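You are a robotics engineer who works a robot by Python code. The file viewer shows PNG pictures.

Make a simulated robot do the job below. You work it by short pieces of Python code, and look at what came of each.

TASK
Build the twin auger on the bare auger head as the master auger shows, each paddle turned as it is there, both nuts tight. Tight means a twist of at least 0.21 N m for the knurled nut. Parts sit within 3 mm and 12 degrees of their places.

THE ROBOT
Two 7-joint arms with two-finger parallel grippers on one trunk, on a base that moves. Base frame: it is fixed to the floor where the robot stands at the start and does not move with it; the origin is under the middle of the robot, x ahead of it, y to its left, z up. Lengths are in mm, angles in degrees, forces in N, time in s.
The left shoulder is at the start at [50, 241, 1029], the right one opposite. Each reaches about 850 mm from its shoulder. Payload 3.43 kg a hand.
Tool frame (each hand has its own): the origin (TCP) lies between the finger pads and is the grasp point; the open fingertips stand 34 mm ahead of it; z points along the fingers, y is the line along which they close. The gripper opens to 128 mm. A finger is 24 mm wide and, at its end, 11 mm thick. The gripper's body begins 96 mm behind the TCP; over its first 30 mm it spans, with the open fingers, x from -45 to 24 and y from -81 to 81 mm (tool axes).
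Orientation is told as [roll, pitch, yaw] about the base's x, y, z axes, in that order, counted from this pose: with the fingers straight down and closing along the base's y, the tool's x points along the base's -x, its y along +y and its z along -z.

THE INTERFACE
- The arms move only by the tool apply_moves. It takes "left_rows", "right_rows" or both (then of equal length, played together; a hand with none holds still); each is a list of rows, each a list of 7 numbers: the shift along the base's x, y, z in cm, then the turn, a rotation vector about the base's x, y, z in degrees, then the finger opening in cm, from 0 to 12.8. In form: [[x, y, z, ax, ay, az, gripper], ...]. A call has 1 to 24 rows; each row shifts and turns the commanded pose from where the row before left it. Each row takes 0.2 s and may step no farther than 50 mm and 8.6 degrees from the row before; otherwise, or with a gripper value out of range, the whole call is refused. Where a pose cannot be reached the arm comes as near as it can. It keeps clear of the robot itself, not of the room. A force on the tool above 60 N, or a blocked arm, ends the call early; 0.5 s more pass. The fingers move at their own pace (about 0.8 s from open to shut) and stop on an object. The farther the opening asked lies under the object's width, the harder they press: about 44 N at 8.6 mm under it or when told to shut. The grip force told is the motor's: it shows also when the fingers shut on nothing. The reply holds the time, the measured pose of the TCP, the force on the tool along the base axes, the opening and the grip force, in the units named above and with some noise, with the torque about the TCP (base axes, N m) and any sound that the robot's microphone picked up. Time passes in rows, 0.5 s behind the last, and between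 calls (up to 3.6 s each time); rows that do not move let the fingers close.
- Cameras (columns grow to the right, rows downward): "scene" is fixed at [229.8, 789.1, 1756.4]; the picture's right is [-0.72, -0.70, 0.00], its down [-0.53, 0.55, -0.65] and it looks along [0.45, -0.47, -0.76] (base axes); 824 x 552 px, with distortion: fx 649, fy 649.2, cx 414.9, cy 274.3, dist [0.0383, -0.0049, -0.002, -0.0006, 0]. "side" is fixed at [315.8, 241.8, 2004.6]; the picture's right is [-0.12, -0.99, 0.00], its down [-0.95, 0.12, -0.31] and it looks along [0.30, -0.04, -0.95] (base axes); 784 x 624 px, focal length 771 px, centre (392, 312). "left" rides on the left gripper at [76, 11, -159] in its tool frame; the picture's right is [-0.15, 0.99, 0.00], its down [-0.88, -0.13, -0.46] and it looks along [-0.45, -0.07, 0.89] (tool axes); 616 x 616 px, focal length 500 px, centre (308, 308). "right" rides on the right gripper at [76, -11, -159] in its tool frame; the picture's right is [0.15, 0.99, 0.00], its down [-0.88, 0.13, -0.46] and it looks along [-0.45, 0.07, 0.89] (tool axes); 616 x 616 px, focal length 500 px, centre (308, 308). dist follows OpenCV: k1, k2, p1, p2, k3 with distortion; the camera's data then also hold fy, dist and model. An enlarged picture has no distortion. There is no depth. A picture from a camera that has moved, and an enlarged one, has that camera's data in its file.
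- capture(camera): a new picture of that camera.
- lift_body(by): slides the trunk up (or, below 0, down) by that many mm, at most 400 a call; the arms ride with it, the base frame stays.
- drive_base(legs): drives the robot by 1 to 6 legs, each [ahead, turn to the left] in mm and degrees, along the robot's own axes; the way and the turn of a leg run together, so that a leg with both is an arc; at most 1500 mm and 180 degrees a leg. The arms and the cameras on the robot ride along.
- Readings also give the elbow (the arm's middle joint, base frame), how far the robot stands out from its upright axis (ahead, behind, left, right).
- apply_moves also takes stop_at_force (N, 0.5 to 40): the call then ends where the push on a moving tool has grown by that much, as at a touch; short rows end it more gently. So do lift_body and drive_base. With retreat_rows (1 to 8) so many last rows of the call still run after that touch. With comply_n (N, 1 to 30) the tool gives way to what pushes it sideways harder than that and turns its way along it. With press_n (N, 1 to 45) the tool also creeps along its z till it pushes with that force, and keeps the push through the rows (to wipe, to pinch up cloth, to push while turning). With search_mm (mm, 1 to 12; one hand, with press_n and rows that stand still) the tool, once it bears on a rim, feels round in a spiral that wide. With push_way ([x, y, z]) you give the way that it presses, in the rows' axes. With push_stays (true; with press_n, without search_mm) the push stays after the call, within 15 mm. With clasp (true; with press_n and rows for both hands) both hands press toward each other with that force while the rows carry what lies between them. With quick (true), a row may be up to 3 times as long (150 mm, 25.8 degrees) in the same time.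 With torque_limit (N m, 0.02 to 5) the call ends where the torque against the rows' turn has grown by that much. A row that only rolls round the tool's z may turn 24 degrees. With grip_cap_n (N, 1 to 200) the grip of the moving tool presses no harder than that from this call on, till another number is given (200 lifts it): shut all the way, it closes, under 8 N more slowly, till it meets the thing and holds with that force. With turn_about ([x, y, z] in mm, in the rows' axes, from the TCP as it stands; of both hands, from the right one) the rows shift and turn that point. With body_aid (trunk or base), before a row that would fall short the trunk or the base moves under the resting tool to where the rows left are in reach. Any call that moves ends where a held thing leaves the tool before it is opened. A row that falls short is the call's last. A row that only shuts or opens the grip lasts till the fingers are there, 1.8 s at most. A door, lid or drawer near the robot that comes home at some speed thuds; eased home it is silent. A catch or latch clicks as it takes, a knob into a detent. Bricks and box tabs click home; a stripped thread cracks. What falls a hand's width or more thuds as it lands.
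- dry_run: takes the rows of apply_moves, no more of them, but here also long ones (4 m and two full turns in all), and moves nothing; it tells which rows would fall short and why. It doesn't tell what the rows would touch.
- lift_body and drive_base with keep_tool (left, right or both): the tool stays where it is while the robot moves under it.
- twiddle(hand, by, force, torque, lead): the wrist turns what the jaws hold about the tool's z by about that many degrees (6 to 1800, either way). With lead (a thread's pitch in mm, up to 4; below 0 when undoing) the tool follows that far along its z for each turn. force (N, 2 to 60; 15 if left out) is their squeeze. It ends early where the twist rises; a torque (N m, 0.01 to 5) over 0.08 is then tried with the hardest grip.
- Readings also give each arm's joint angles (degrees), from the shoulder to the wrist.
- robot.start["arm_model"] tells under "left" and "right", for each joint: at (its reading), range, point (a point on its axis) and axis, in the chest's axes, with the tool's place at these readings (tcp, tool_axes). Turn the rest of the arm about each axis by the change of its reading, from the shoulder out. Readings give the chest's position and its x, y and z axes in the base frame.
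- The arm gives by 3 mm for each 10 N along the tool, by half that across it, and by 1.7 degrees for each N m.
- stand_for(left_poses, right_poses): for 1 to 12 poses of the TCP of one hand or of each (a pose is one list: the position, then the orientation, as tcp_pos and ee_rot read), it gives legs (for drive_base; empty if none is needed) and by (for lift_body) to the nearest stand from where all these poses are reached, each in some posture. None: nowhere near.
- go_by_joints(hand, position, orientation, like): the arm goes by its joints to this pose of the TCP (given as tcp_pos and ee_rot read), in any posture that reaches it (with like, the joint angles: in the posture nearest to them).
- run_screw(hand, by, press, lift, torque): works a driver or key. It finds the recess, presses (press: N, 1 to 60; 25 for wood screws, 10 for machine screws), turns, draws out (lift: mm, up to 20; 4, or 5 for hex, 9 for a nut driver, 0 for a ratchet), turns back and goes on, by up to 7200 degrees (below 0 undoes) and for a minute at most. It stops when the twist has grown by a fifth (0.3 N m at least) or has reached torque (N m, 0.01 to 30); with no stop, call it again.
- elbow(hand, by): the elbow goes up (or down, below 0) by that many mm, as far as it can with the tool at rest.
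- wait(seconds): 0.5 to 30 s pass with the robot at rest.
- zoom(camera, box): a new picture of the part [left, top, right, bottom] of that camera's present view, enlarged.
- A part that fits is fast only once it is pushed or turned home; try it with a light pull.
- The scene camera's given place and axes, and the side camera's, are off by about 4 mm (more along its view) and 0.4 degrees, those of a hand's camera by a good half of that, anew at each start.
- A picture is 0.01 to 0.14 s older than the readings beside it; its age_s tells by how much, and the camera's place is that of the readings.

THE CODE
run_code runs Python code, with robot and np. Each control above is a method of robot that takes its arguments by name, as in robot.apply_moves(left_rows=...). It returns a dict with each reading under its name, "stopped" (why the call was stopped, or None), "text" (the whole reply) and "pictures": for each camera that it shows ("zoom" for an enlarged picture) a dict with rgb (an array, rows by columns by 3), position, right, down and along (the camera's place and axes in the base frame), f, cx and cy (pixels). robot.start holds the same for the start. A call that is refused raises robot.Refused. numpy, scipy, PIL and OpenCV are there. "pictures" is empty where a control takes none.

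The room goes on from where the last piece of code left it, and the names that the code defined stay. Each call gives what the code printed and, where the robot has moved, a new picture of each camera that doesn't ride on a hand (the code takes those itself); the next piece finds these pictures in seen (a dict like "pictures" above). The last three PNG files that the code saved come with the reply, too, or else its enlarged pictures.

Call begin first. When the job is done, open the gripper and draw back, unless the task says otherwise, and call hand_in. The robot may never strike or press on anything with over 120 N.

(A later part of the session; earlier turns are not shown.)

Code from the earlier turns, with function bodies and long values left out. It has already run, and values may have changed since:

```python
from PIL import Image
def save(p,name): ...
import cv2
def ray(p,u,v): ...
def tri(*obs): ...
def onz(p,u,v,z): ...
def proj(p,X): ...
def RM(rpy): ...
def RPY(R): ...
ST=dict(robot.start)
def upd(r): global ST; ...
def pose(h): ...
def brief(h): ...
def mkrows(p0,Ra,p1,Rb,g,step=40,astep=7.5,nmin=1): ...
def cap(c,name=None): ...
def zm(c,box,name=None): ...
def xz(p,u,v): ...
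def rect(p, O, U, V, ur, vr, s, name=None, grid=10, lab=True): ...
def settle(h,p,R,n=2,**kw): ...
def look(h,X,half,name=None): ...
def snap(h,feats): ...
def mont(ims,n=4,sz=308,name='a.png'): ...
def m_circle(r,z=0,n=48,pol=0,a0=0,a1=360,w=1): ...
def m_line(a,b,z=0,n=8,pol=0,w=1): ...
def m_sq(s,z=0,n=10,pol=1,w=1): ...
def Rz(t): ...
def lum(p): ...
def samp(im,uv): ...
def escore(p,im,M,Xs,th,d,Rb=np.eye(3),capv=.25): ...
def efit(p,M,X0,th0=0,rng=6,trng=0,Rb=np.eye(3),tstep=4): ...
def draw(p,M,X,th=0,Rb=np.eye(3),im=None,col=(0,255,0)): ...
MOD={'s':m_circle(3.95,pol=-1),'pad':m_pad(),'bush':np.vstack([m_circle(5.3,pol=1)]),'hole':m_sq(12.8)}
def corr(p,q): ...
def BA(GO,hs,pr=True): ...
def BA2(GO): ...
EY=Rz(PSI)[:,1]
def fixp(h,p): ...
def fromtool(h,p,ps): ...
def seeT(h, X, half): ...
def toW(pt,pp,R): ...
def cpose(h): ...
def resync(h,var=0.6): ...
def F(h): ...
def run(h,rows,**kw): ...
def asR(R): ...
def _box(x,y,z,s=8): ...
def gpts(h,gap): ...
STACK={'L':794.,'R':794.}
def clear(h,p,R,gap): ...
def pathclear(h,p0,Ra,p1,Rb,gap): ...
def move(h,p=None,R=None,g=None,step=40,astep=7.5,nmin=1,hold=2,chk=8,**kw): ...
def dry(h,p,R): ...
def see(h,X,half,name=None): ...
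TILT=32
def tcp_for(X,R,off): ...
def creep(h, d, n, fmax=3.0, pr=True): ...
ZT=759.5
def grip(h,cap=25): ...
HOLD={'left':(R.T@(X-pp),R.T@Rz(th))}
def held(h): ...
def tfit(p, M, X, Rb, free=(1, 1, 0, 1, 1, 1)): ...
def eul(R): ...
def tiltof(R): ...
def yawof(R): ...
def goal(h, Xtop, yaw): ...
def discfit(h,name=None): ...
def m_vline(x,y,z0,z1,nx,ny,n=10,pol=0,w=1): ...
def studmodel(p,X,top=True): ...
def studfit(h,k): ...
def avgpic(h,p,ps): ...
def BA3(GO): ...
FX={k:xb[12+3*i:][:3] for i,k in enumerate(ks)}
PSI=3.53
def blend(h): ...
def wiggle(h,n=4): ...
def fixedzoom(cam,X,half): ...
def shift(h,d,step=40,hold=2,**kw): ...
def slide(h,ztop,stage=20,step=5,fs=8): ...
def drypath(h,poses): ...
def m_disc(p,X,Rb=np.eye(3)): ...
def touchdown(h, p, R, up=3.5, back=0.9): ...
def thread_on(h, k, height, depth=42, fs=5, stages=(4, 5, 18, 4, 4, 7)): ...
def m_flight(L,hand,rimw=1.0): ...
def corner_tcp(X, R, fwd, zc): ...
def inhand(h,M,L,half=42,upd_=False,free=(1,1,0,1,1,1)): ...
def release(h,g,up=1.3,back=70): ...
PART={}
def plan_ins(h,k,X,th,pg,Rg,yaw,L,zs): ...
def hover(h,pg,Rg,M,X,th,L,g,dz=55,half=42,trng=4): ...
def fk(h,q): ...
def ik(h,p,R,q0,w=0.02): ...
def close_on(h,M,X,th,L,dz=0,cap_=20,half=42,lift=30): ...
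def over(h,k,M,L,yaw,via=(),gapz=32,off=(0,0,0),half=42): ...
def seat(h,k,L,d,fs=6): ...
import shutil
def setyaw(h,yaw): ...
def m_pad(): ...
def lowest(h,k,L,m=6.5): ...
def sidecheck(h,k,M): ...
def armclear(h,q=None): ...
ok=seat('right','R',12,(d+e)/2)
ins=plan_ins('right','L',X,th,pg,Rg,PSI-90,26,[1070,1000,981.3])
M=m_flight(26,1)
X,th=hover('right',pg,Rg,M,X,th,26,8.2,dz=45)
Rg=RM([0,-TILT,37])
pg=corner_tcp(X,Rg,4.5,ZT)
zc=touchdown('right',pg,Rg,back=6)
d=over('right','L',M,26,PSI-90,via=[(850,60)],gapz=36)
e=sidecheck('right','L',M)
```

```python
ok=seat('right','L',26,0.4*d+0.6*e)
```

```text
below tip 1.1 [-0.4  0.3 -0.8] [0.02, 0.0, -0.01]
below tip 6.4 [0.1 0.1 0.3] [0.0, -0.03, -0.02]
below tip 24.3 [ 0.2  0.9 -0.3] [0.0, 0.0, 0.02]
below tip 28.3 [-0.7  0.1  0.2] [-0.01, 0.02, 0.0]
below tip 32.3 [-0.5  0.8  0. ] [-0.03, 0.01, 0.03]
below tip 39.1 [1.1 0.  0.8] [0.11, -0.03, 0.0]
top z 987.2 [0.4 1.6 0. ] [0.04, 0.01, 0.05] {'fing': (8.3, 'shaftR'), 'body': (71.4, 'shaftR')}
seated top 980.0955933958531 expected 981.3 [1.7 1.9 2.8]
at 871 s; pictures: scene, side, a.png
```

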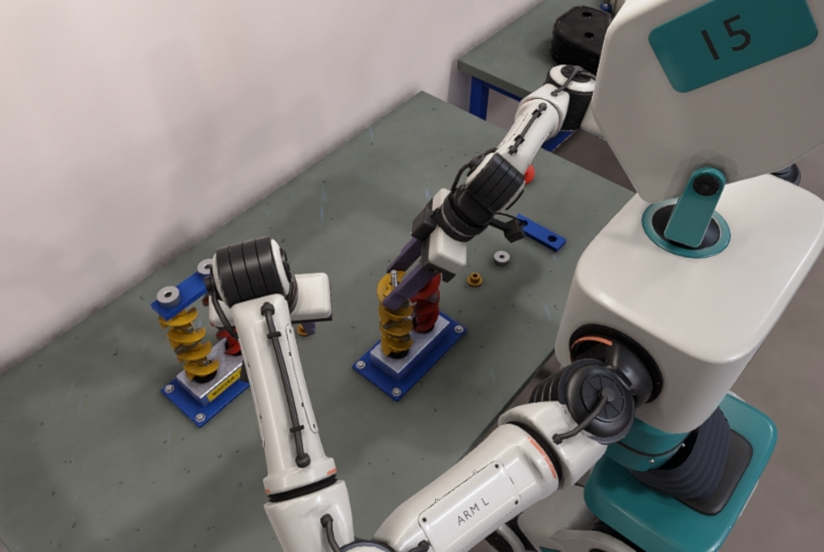

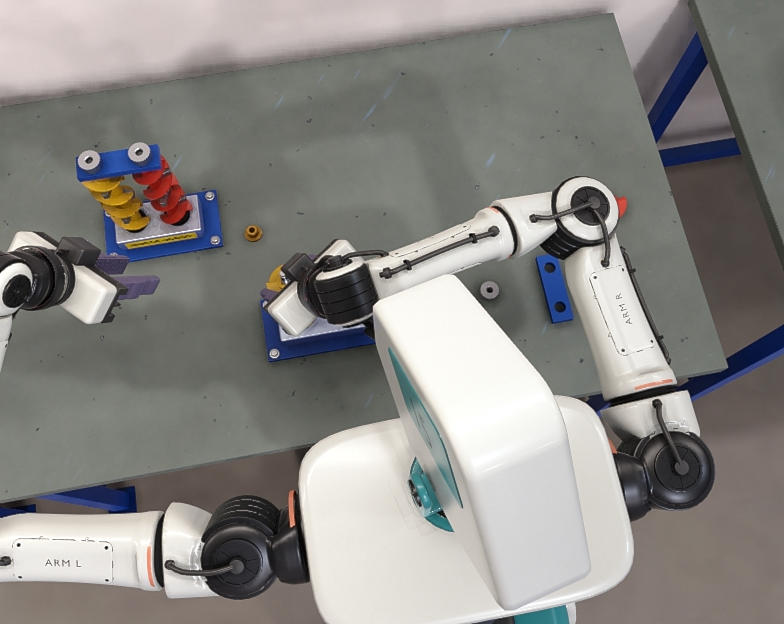

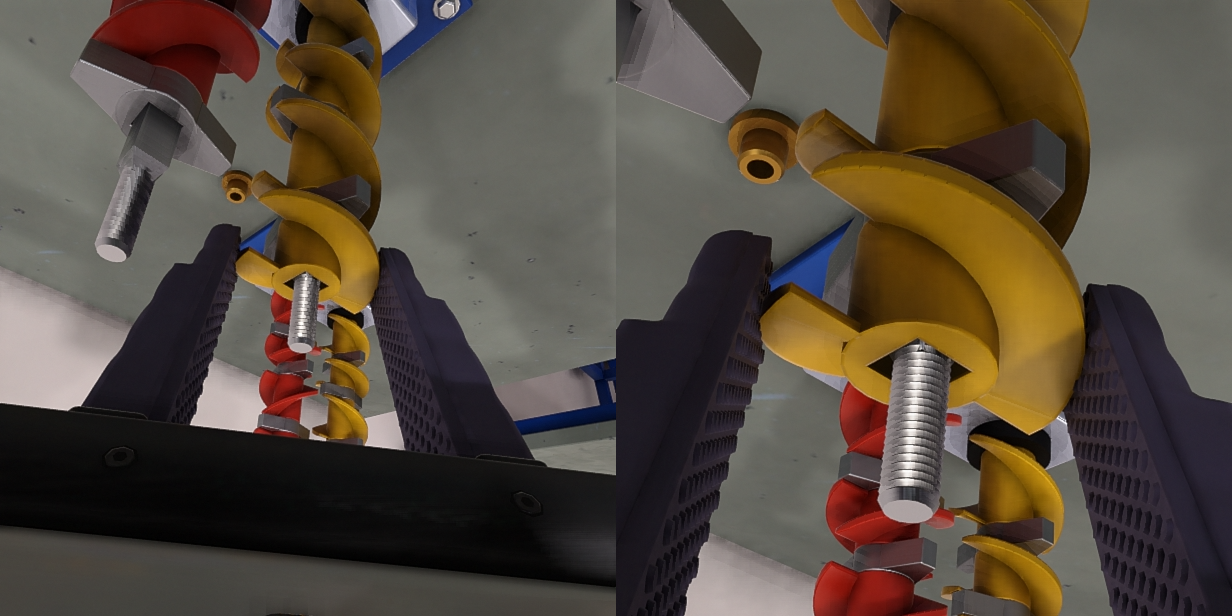

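```python
r=shift('right',[0,0,1.2]);r=move('right',g=6.3,hold=3,chk=None);brief('right');STACK['L']=981.2
r=shift('right',[0,0,28],step=8,stop_at_force=5);r=shift('right',[0,0,50],step=25,chk=2)
X,th=PART['r4'];Rg=RM([0,0,th+180]);pg=np.array([X[0],X[1],ZT+3.5+34])
ins=plan_ins('right','R',X,th,pg,Rg,PSI-90,26,[1050,981.3]);print(RPY(ins[0][1]),[clear('right',p,R,68) for p,R in ins],clear('right',pg,Rg,82))
r=move('right',[780,60,1040],[0,-15,70],g=8.2)
print(drypath('right',[(pg+[0,0,130],Rg),(pg,Rg),(pg+[-70,250,250],Rg)]+ins))
M=m_flight(26,-1);r=move('right',pg+[0,0,130],Rg);X,th=hover('right',pg,Rg,M,X,th,26,8.2,dz=45)
```

```text
right t 873.3 p [694.8, 334.5, 995.9] r [-0.1, -32.6, 39.8] F [0.0, 0.2, -0.2] T [0.0, 0.01, -0.01] gap 62.9 gf 0.0 stop None
[ 0.    0.   93.53] [{'fing': (32.3, 'shaftR'), 'body': (149.2, 'shaftR')}, {'fing': (6.9, 'stackR'), 'body': (80.5, 'shaftR')}] {'fing': (3.5, 'table'), 'body': (133.5, 'table')}
every row is in reach
right t 882.0 p [853.9, -208.6, 839.0] r [-0.6, 0.0, 109.9] F [-0.2, -0.2, 0.0] T [0.0, 0.02, 0.0] gap 82.1 gf 0.1 stop None
[573.1, -316.6, 1072.7] [77.6, 56.7, -77.0, 79.0, 82.8, -90.7, -85.2]
seen [ 852.03 -209.81  785.5 ] -69.48 0.82 d [-1.19 -1.18  0.  ]
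at 882 s; pictures: scene, side, a.png
```

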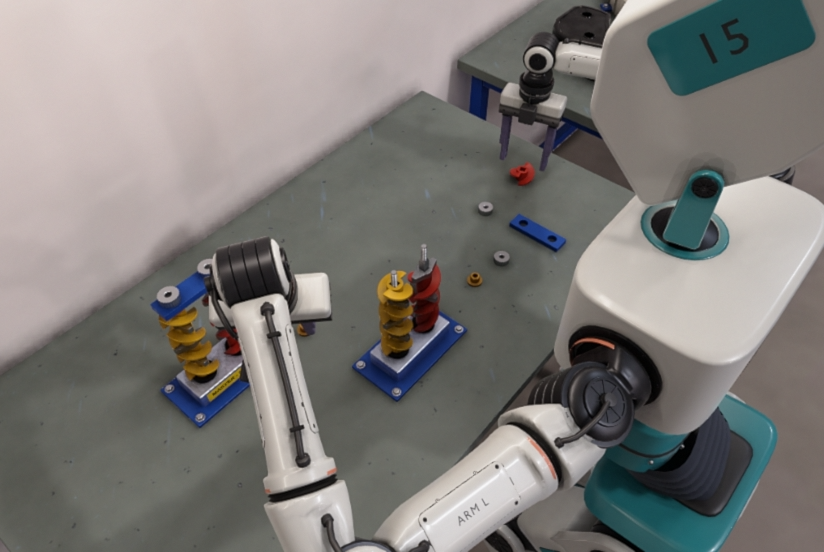

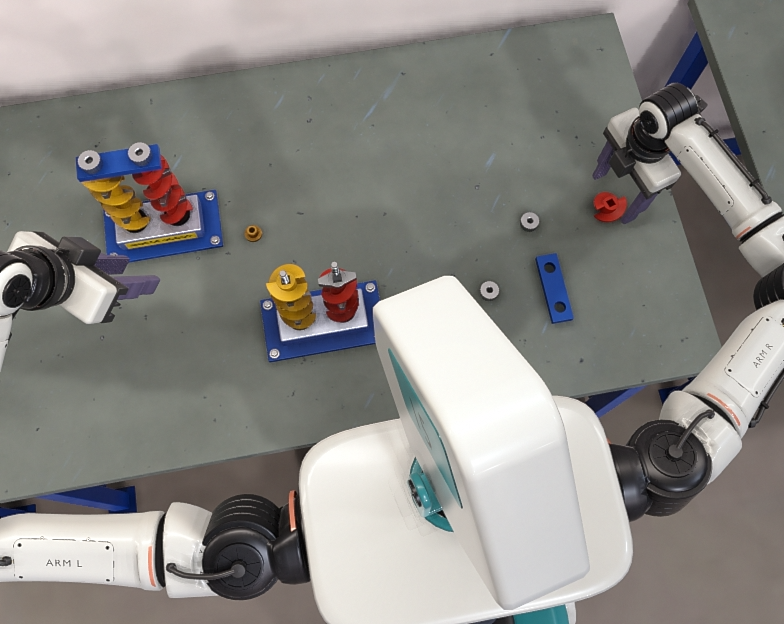

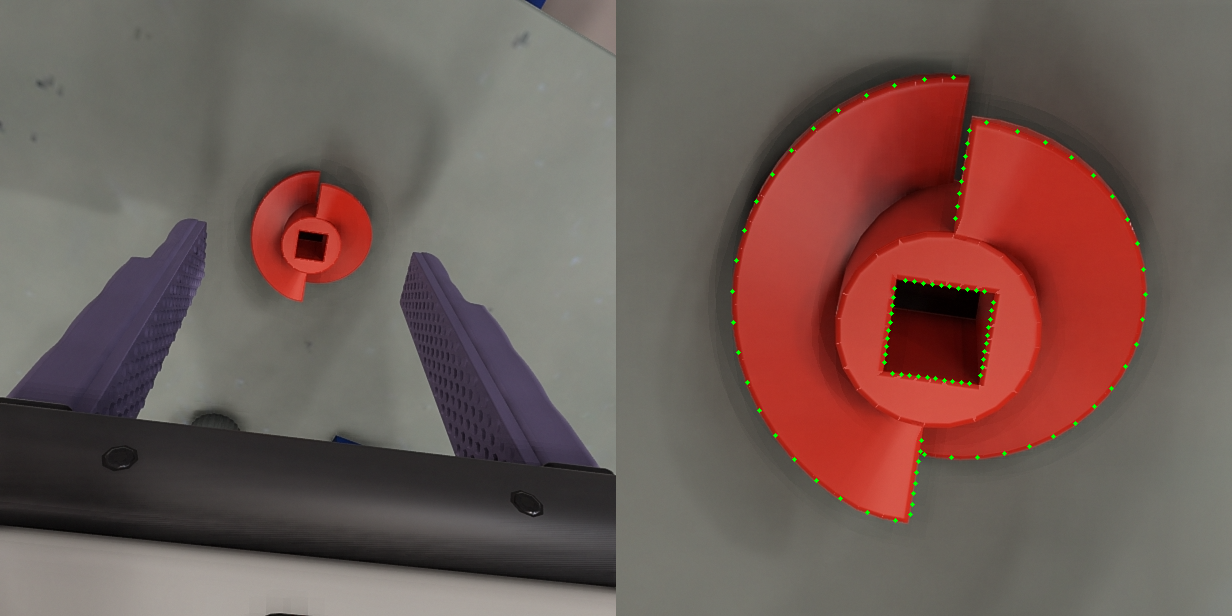

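```python
pg=np.array([X[0],X[1],ZT+3.5+34])
r=move('right',pg+[0,0,18],Rg,step=12,stop_at_force=6);r=move('right',pg,Rg,step=6,chk=None,stop_at_force=5);wiggle('right',2)
close_on('right',M,X,th,26)
shutil.copy('a.png','b.png')
r=move('right',[830,-130,940],step=30)
d=over('right','R',M,26,PSI-90,via=[(780,100)],gapz=14,off=EY*32)
```

```text
before [ 852.72 -208.98  785.5 ] -69.32 0.81
right t 888.8 p [852.7, -210.4, 796.8] r [0.0, 0.1, 109.9] F [0.2, -0.3, -0.4] T [0.04, -0.01, 0.0] gap 55.0 gf 17.4 stop None
after  [ 852.04 -209.56  785.5 ] -71.16 0.83
hold [-0.43  0.34 11.76]
in hand: d [ 0.03 -0.03  0.  ] dth -0.19 0.69 | free d [ 0.1  -0.26 -0.  ] tilt [ 1.48 -2.33] yaw -71.45 0.42
right t 889.9 p [851.7, -208.7, 827.5] r [0.0, 0.1, 109.9] F [-0.9, -0.6, 0.0] T [0.05, -0.02, 0.04] gap 55.0 gf 17.6 stop None
goal [ 707.21  304.84 1060.01] [ 0.    0.1  94.59]
right t 896.6 p [707.1, 305.2, 1059.6] r [0.2, 0.1, 94.3] F [0.0, 0.0, 0.3] T [0.01, 0.02, 0.02] gap 55.0 gf 17.3 stop None
[116.1, -11.8, -87.3, 62.0, 114.3, -99.5, -14.7] [638.2, 21.3, 1240.2]
in hand: d [ 0.11  0.43 -0.  ] dth 4.18 0.67 | free d [ 0.7  -0.26  0.  ] tilt [ 2.05 -1.58] yaw -84.01 0.38
stud R [-0.04 -0.09  0.  ] 0.66
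diff [-1.5  32.42 40.16] part yaw -82.57794829400726 tilt [ 0.2 -0. ]
at 899 s; pictures: scene, side, b.png, a.png
```

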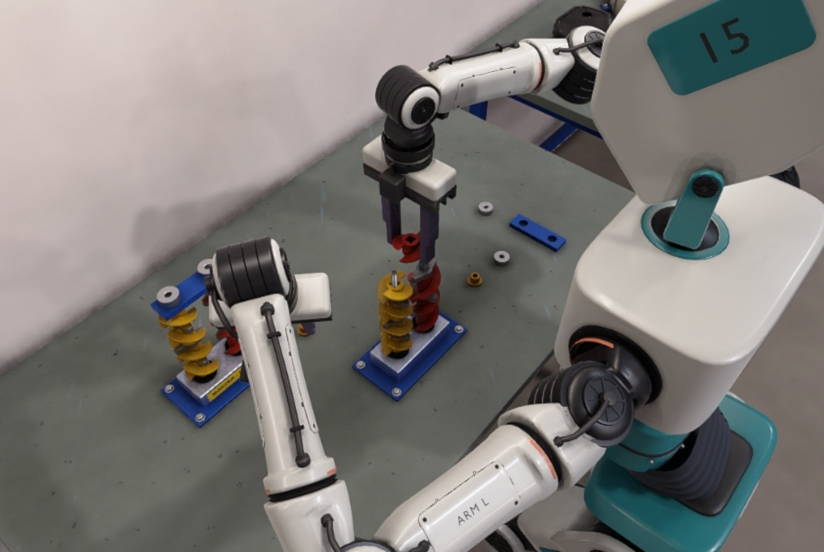

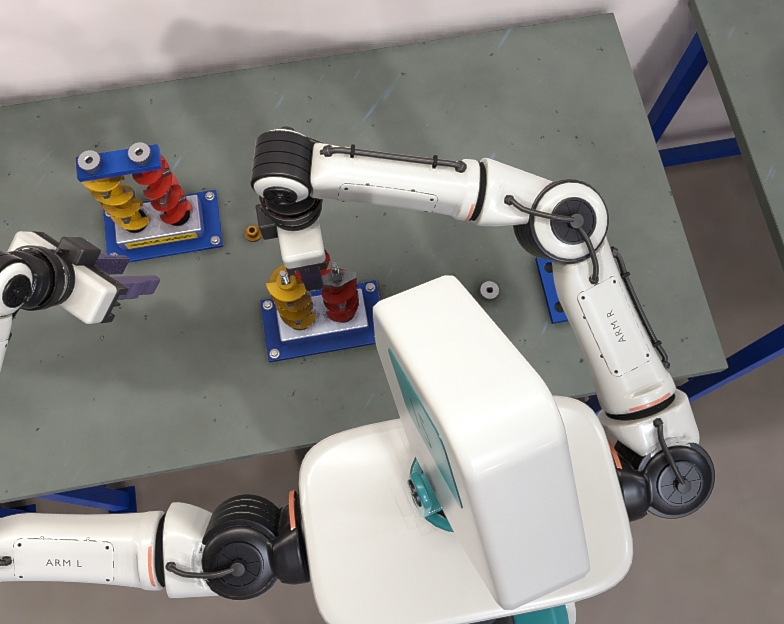

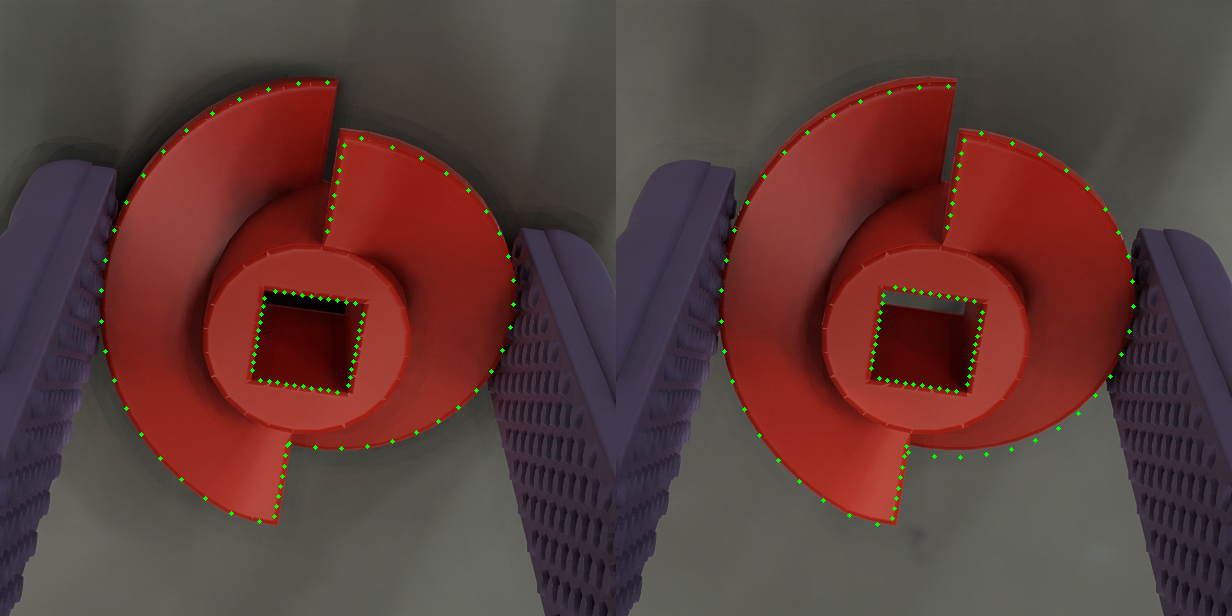

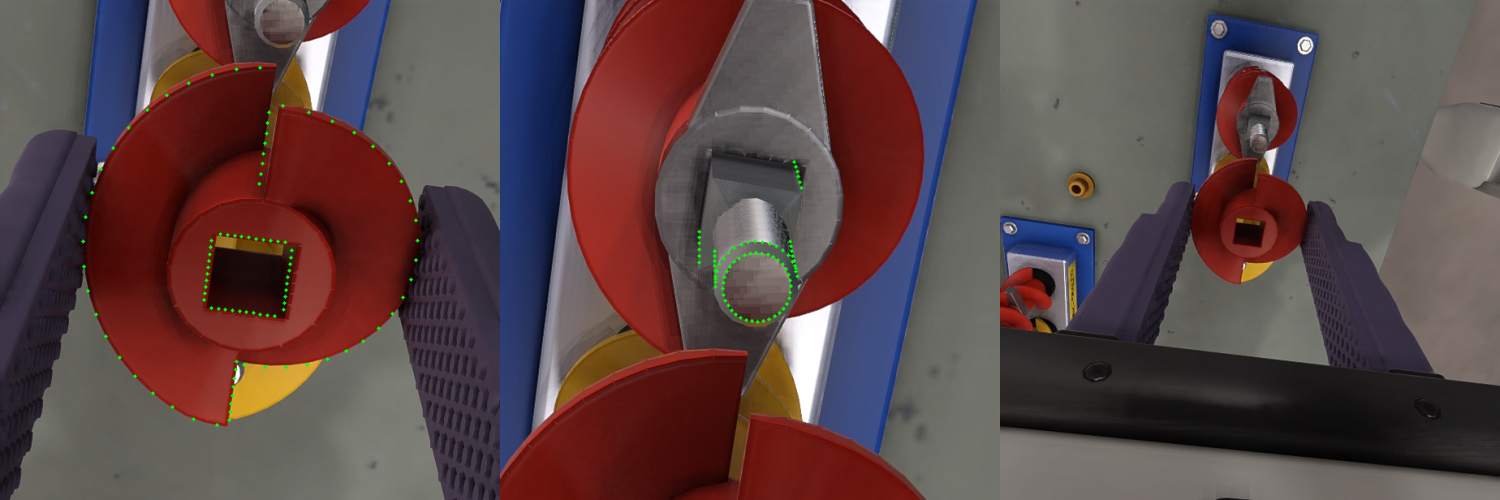

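```python
pp,R=cpose('right');X0,Rb=held('right');HOLD['right']=(np.array([-0.43,0.34,11.76]),R.T@Rb@Rz(-4.18));d=d+held('right')[0]-X0;X0,Rb=held('right');print(d,yawof(Rb))
p=see('right',X0-[0,0,8],36);A=np.array(rect(p,X0,-Rb[:,1],Rb[:,0],(-32,32),(-32,32),16,grid=0))
cv2.line(A,(512,0),(512,1024),(0,255,0),1);cv2.rectangle(A,(512-102,512-102),(512+102,512+102),(0,255,0),1);cv2.circle(A,(512,512),int(13.3*16),(0,255,0),1);Image.fromarray(A).save('a.png')
```

```text
[-1.62 31.99 40.16] -86.75792336902535
at 899 s; pictures: a.png
```

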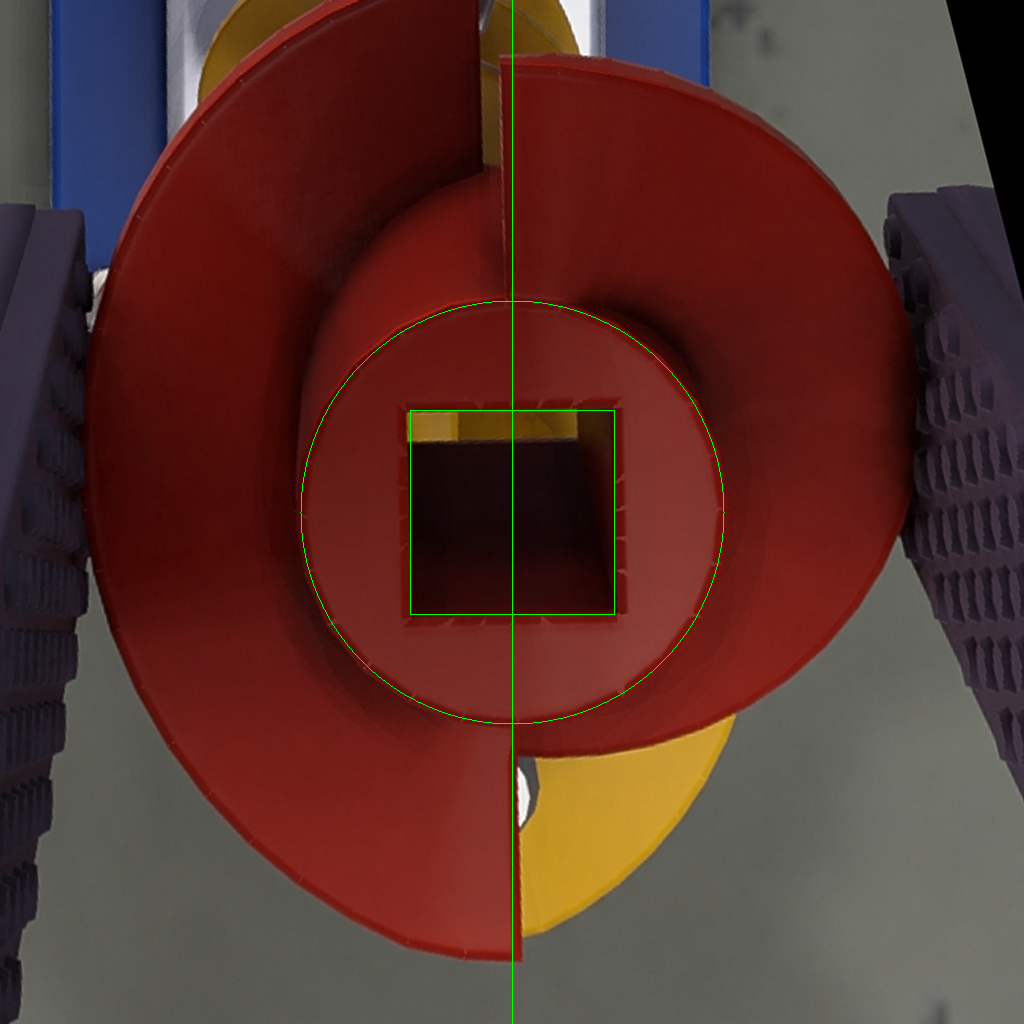

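```python
pp,R=cpose('right');HOLD['right']=(HOLD['right'][0],HOLD['right'][1]@Rz(1.2));setyaw('right',PSI-90);ok=seat('right','R',26,d)
```

```text
below tip 1.0 [-1.  -0.1  0.5] [-0.01, 0.01, -0.01]
below tip 6.2 [0.6 0.  0.2] [0.01, 0.01, 0.0]
below tip 24.4 [ 0.  -0.8  0.3] [0.03, 0.03, -0.02]
below tip 28.3 [ 0.7 -0.4  0.1] [0.02, -0.01, -0.01]
below tip 32.4 [-0.2 -0.7 -0.5] [0.0, -0.01, 0.0]
below tip 39.3 [ 0.  -0.3 -0.3] [0.0, -0.01, -0.03]
top z 987.3 [-0.2  0.8 -0.7] [0.0, -0.04, -0.01] {'fing': (9.7, 'stackR'), 'body': (86.8, 'shaftR')}
seated top 980.6430453734804 expected 981.3 [-0.9 -2.4  2.5]
at 914 s; pictures: scene, side, a.png
```

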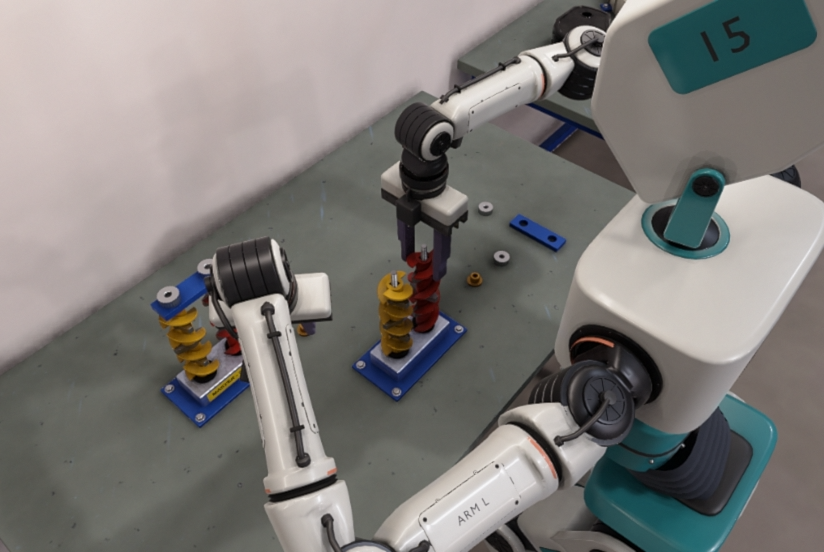

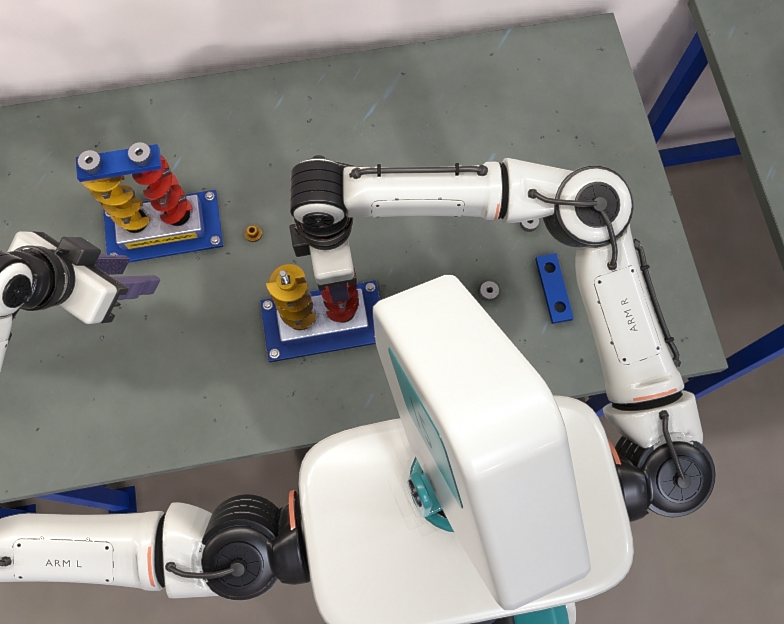

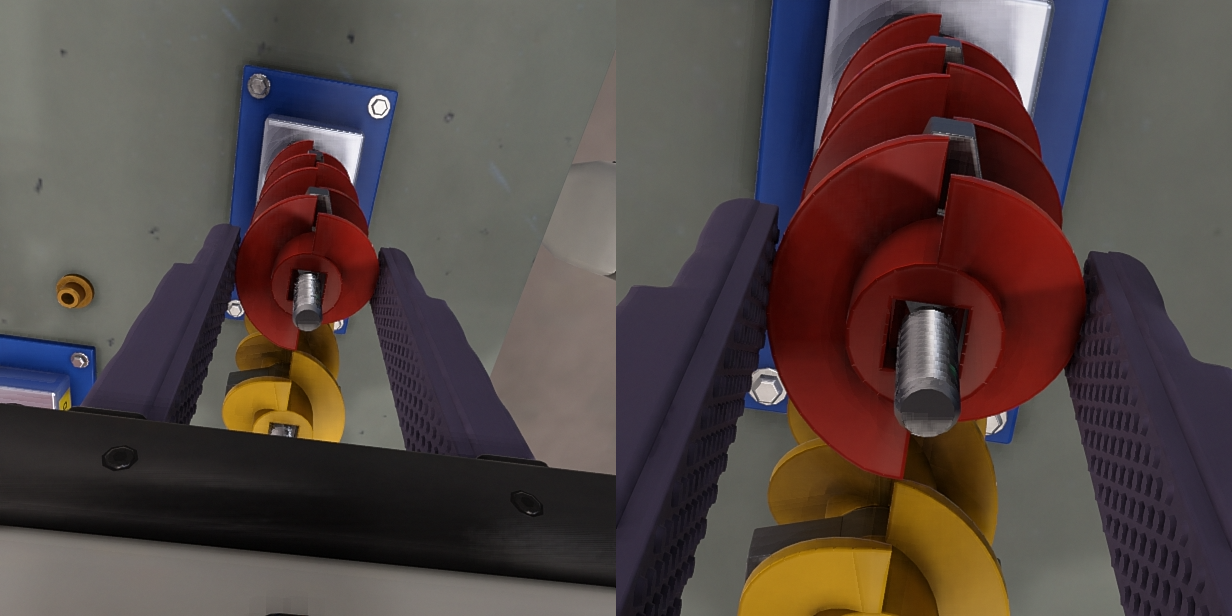

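```python
r=shift('right',[0,0,1.0]);r=move('right',g=7.0,hold=3,chk=None);brief('right');STACK['R']=981.2
r=shift('right',[0,0,30],step=12,stop_at_force=6);r=shift('right',[0,0,45],step=25,chk=4)
BL=18;X=np.array([*FX['bush2'][:2],ZT+BL]);Rg=RM([0,0,93.5]);pg=np.array([X[0],X[1],ZT+7+34])
r=move('right',[735,120,1050],Rg,g=4.4);r=move('right',pg+[0,0,110],Rg)
X,th=hover('right',pg,Rg,MOD['bush'],X,0,BL,4.4,dz=40,half=24,trng=0)
p=see('right',X-[0,0,6],24);I1=rect(p,X,[1,0,0],[0,1,0],(-18,18),(-22,16),20,grid=2);I2=rect(p,X-[0,0,13],[1,0,0],[0,1,0],(-18,18),(-19,19),20,grid=2)
Image.fromarray(np.hstack([np.array(I1),np.array(I2)])).save('b.png')
```

```text
right t 916.3 p [707.7, 273.1, 991.2] r [-0.1, 0.5, 93.8] F [0.0, -0.6, 0.3] T [-0.01, -0.01, 0.03] gap 70.0 gf 0.0 stop None
right t 924.0 p [728.7, 103.3, 839.1] r [0.0, 0.0, 93.3] F [0.5, -0.8, -0.9] T [-0.02, 0.0, -0.01] gap 43.5 gf 0.1 stop None
[667.3, -180.6, 1131.2] [94.9, 26.7, -102.3, 105.6, 91.6, -79.2, -11.8]
seen [726.9  102.92 777.5 ] 0 1.0 d [-1.4  -0.14  0.  ]
at 924 s; pictures: scene, side, a.png, b.png
```

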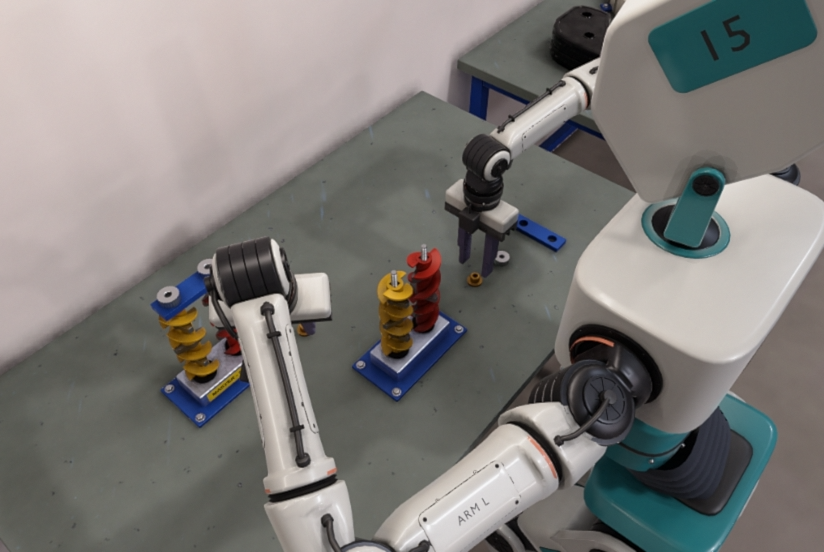

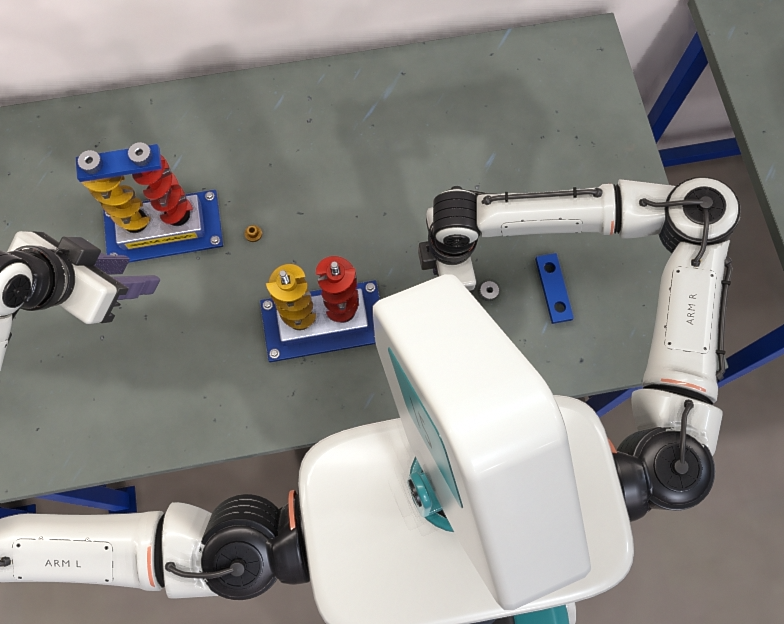

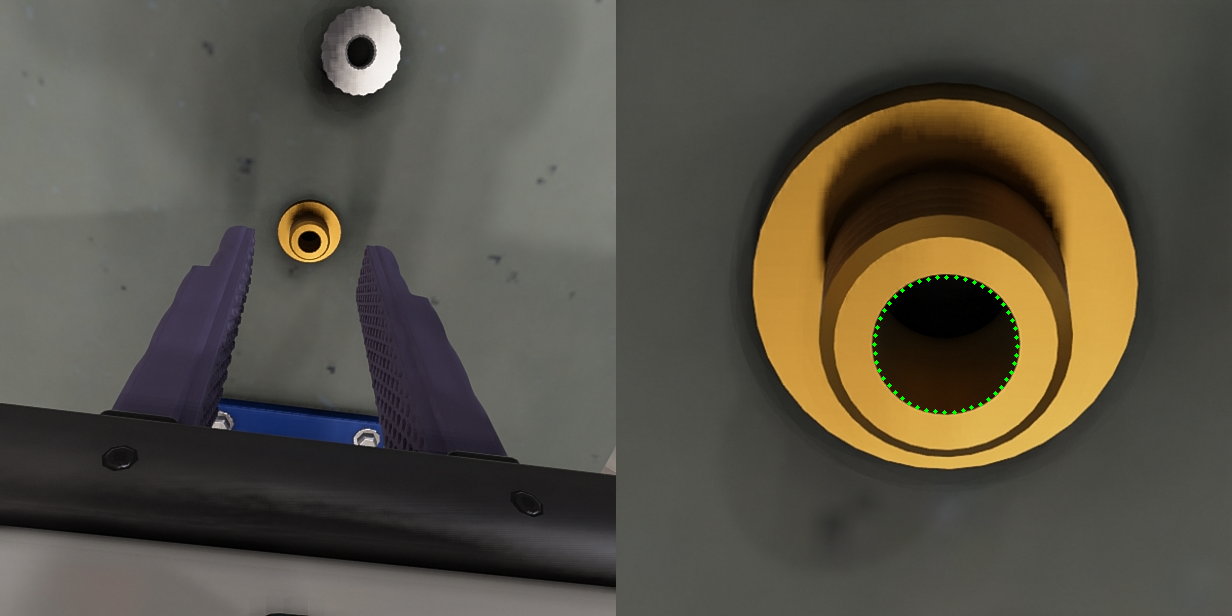

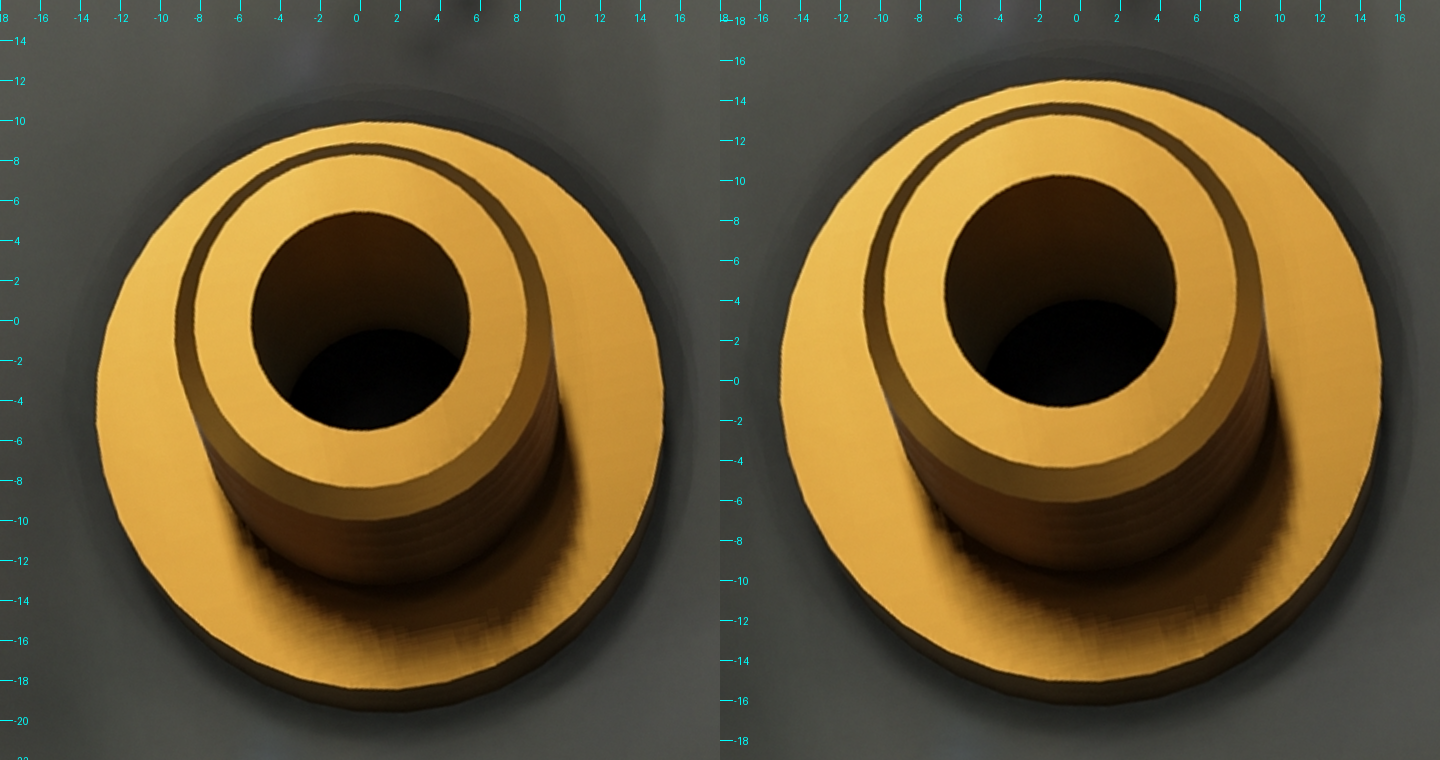

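```python
import inspect
print(brief('right'),brief('left'))
print(X,RPY(Rg),BL)
```

```text
right t 924.0 p [728.7, 103.3, 839.1] r [0.0, 0.0, 93.3] F [0.5, -0.8, -0.9] T [-0.02, 0.0, -0.01] gap 43.5 gf 0.1 stop None
left t 924.0 p [700.7, 539.5, 1073.9] r [0.2, -25.2, -40.2] F [-0.6, -0.1, -0.1] T [0.0, 0.03, 0.01] gap 40.4 gf 0.0 stop None
None None
[726.9  102.92 777.5 ] [ 0.   0.  93.5] 18
at 924 s; pictures: none, as the robot has not moved
```

```python
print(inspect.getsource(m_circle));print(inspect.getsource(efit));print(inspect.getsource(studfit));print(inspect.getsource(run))
M0=MOD['bush'];print(type(M0),[np.shape(a) for a in M0])
p=see('right',X-[0,0,5],28);mont([cap('right')['rgb'],p['rgb']],2,616)
```

```text
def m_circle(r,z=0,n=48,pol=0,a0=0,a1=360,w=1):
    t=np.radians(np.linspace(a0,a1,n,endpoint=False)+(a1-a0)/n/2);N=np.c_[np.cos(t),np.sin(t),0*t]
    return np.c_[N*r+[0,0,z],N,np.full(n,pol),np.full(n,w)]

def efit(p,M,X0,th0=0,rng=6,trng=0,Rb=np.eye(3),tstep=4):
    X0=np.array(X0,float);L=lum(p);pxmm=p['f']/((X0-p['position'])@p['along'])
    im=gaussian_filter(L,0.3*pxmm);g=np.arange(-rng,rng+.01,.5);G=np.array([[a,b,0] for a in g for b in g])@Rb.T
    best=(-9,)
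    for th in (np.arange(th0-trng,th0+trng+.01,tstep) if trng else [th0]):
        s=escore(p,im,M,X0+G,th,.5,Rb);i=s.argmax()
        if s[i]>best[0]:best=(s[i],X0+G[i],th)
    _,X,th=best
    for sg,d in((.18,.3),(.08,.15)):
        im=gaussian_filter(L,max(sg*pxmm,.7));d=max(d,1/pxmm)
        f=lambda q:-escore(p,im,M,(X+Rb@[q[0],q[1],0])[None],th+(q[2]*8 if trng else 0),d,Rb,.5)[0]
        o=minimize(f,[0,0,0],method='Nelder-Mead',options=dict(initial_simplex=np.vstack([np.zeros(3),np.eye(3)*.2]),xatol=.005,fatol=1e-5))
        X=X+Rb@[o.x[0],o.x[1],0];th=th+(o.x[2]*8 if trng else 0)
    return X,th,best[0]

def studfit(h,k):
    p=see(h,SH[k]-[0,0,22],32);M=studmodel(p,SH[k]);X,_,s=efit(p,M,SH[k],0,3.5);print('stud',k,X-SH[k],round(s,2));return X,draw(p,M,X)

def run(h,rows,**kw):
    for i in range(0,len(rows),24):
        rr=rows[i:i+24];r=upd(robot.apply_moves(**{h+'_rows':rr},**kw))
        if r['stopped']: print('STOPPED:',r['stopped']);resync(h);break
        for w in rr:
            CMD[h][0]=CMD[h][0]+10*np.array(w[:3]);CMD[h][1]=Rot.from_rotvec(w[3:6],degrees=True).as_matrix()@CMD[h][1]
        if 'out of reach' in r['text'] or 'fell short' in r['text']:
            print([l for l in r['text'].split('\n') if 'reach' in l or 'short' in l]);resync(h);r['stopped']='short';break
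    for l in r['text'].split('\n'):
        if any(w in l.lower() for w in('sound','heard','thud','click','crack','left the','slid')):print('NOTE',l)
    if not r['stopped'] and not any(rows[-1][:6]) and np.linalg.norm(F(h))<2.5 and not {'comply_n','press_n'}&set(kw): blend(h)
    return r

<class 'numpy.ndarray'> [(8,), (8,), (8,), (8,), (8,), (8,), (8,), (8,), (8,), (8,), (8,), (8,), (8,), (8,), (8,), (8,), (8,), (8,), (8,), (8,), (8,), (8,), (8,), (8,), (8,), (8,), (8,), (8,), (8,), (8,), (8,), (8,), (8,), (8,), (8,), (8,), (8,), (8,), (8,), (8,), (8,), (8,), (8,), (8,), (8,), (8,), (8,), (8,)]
at 924 s; pictures: a.png
```

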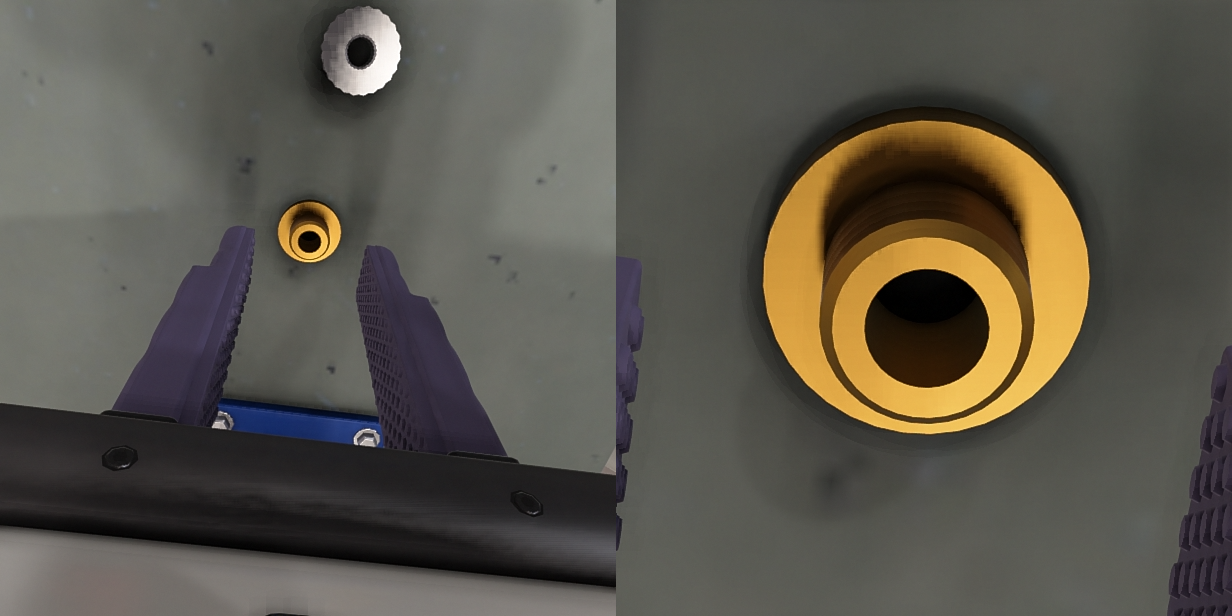

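```python
MOD['bush']=np.vstack([m_circle(5.5,0,48,1),m_circle(8.35,0,48,-1),m_circle(15.1,-13,48,-1,w=.5)])
MB=MOD['bush'];h='right'
p=see(h,X-[0,0,5],28);X1,_,s=efit(p,MB,X,0,3);print(X1,s);i0=draw(p,MB,X1)
move(h,[X1[0],X1[1],ZT+7+34+12],Rg,g=3.6,step=15,chk=None,stop_at_force=6);brief(h)
p=see(h,X1-[0,0,5],28);X2,_,s=efit(p,MB,X1,0,3);print(X2,s);i1=draw(p,MB,X2)
mont([i0,i1,cap(h)['rgb']],3,500)
```

```text
[726.9 102.9 777.5] 0.9902597716766988
right t 925.6 p [728.2, 101.9, 813.1] r [0.1, 0.2, 93.5] F [0.0, 0.2, 0.1] T [-0.01, -0.02, -0.01] gap 36.5 gf 0.1 stop None
[726.65 103.04 777.5 ] 0.9835876088068333
at 926 s; pictures: scene, side, a.png
```

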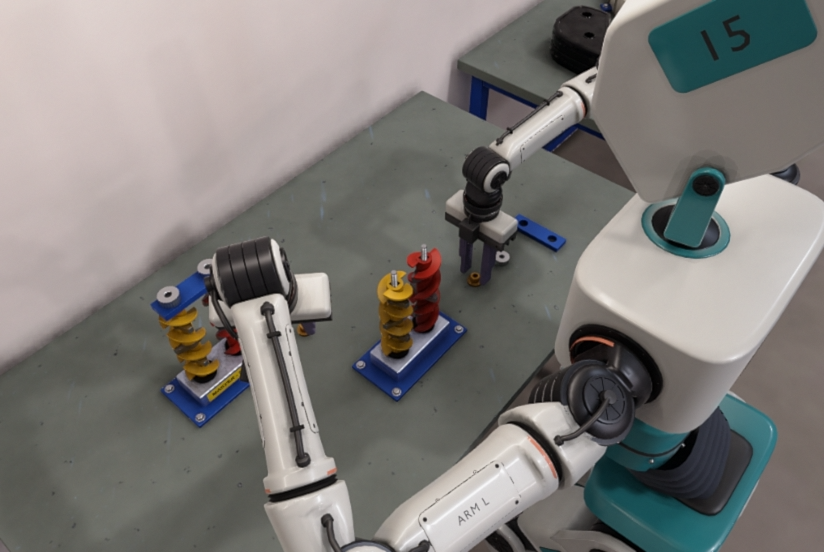

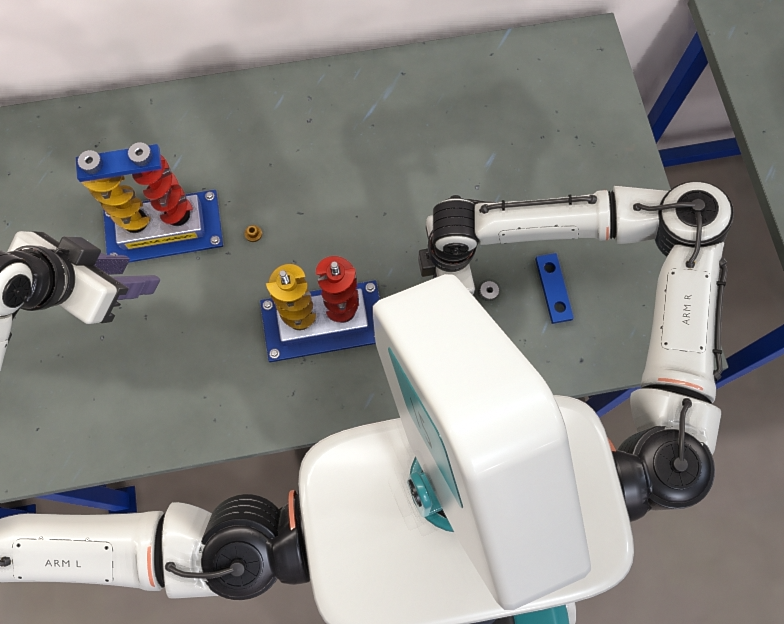

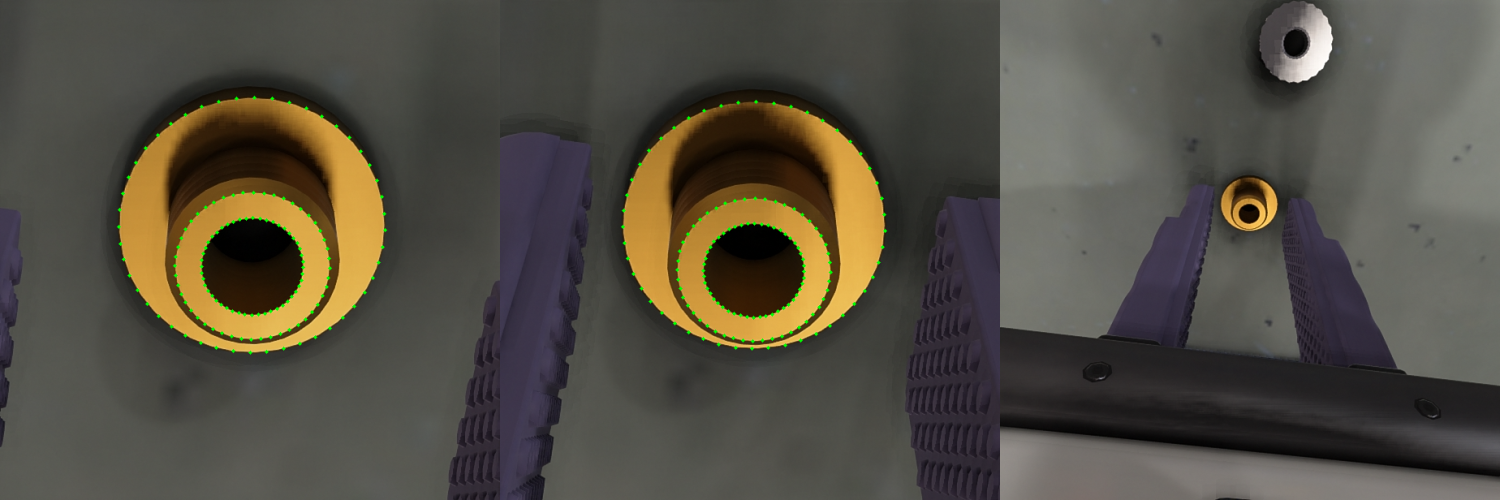

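```python
def close_round(h,M,X,cap_=20,half=28,lift=30,dzv=5):
    p=see(h,X-[0,0,dzv],half);X1,_,s=efit(p,M,X,0,3);print('before',X1,round(s,2))
    grip(h,cap_)
    p=see(h,X-[0,0,dzv],half);X2,_,s=efit(p,M,X1,0,3);print('after ',X2,round(s,2));i0=draw(p,M,X2)
    pp,R=cpose(h);HOLD[h]=(R.T@(X2-pp),R.T@np.eye(3));print('hold',HOLD[h][0])
    shift(h,[0,0,lift],step=10);i1=inround(h,M,half,dzv);brief(h);mont([i0,i1],2,616)
def inround(h,M,half=28,dzv=5,upd_=False):
    X0,Rb=held(h);p=see(h,X0-Rb[:,2]*dzv,half);X,th,s=efit(p,M,X0,0,3,0,Rb);X2,R2,s2=tfit(p,M,X,Rb,(1,1,0,1,1,0))
    print('in hand: d',X-X0,round(s,2),'| free d',X2-X0,'tilt',tiltof(R2),round(s2,2))
    if upd_:
        pp,R=cpose(h);HOLD[h]=(R.T@(X-pp),R.T@Rb)
    return draw(p,M,X2,0,R2)
move(h,[X2[0],X2[1],ZT+7+34],Rg,step=4,chk=None,stop_at_force=5);brief(h)
if not ST['stopped']: close_round(h,MB,X2,20)
```

```text
right t 927.0 p [726.2, 103.2, 800.2] r [-0.1, -0.1, 93.4] F [-0.3, 0.3, 0.7] T [0.02, 0.01, -0.02] gap 36.5 gf 0.1 stop None
before [727.19 102.79 777.5 ] 0.98
right t 929.2 p [726.3, 103.0, 800.4] r [0.0, -0.2, 93.4] F [0.3, 0.4, 0.8] T [0.03, 0.0, 0.02] gap 17.9 gf 16.8 stop None
after  [726.18 102.85 777.5 ] 0.87
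hold [ 0.26  0.34 22.93]
in hand: d [-0.02  0.   -0.  ] 0.79 | free d [-0.02  0.01 -0.  ] tilt [0.5  0.21] 0.75
right t 930.3 p [726.5, 103.3, 831.0] r [-0.1, -0.2, 93.4] F [-0.5, -0.6, -1.1] T [0.01, 0.0, 0.01] gap 17.9 gf 17.2 stop None
at 930 s; pictures: scene, side, a.png
```

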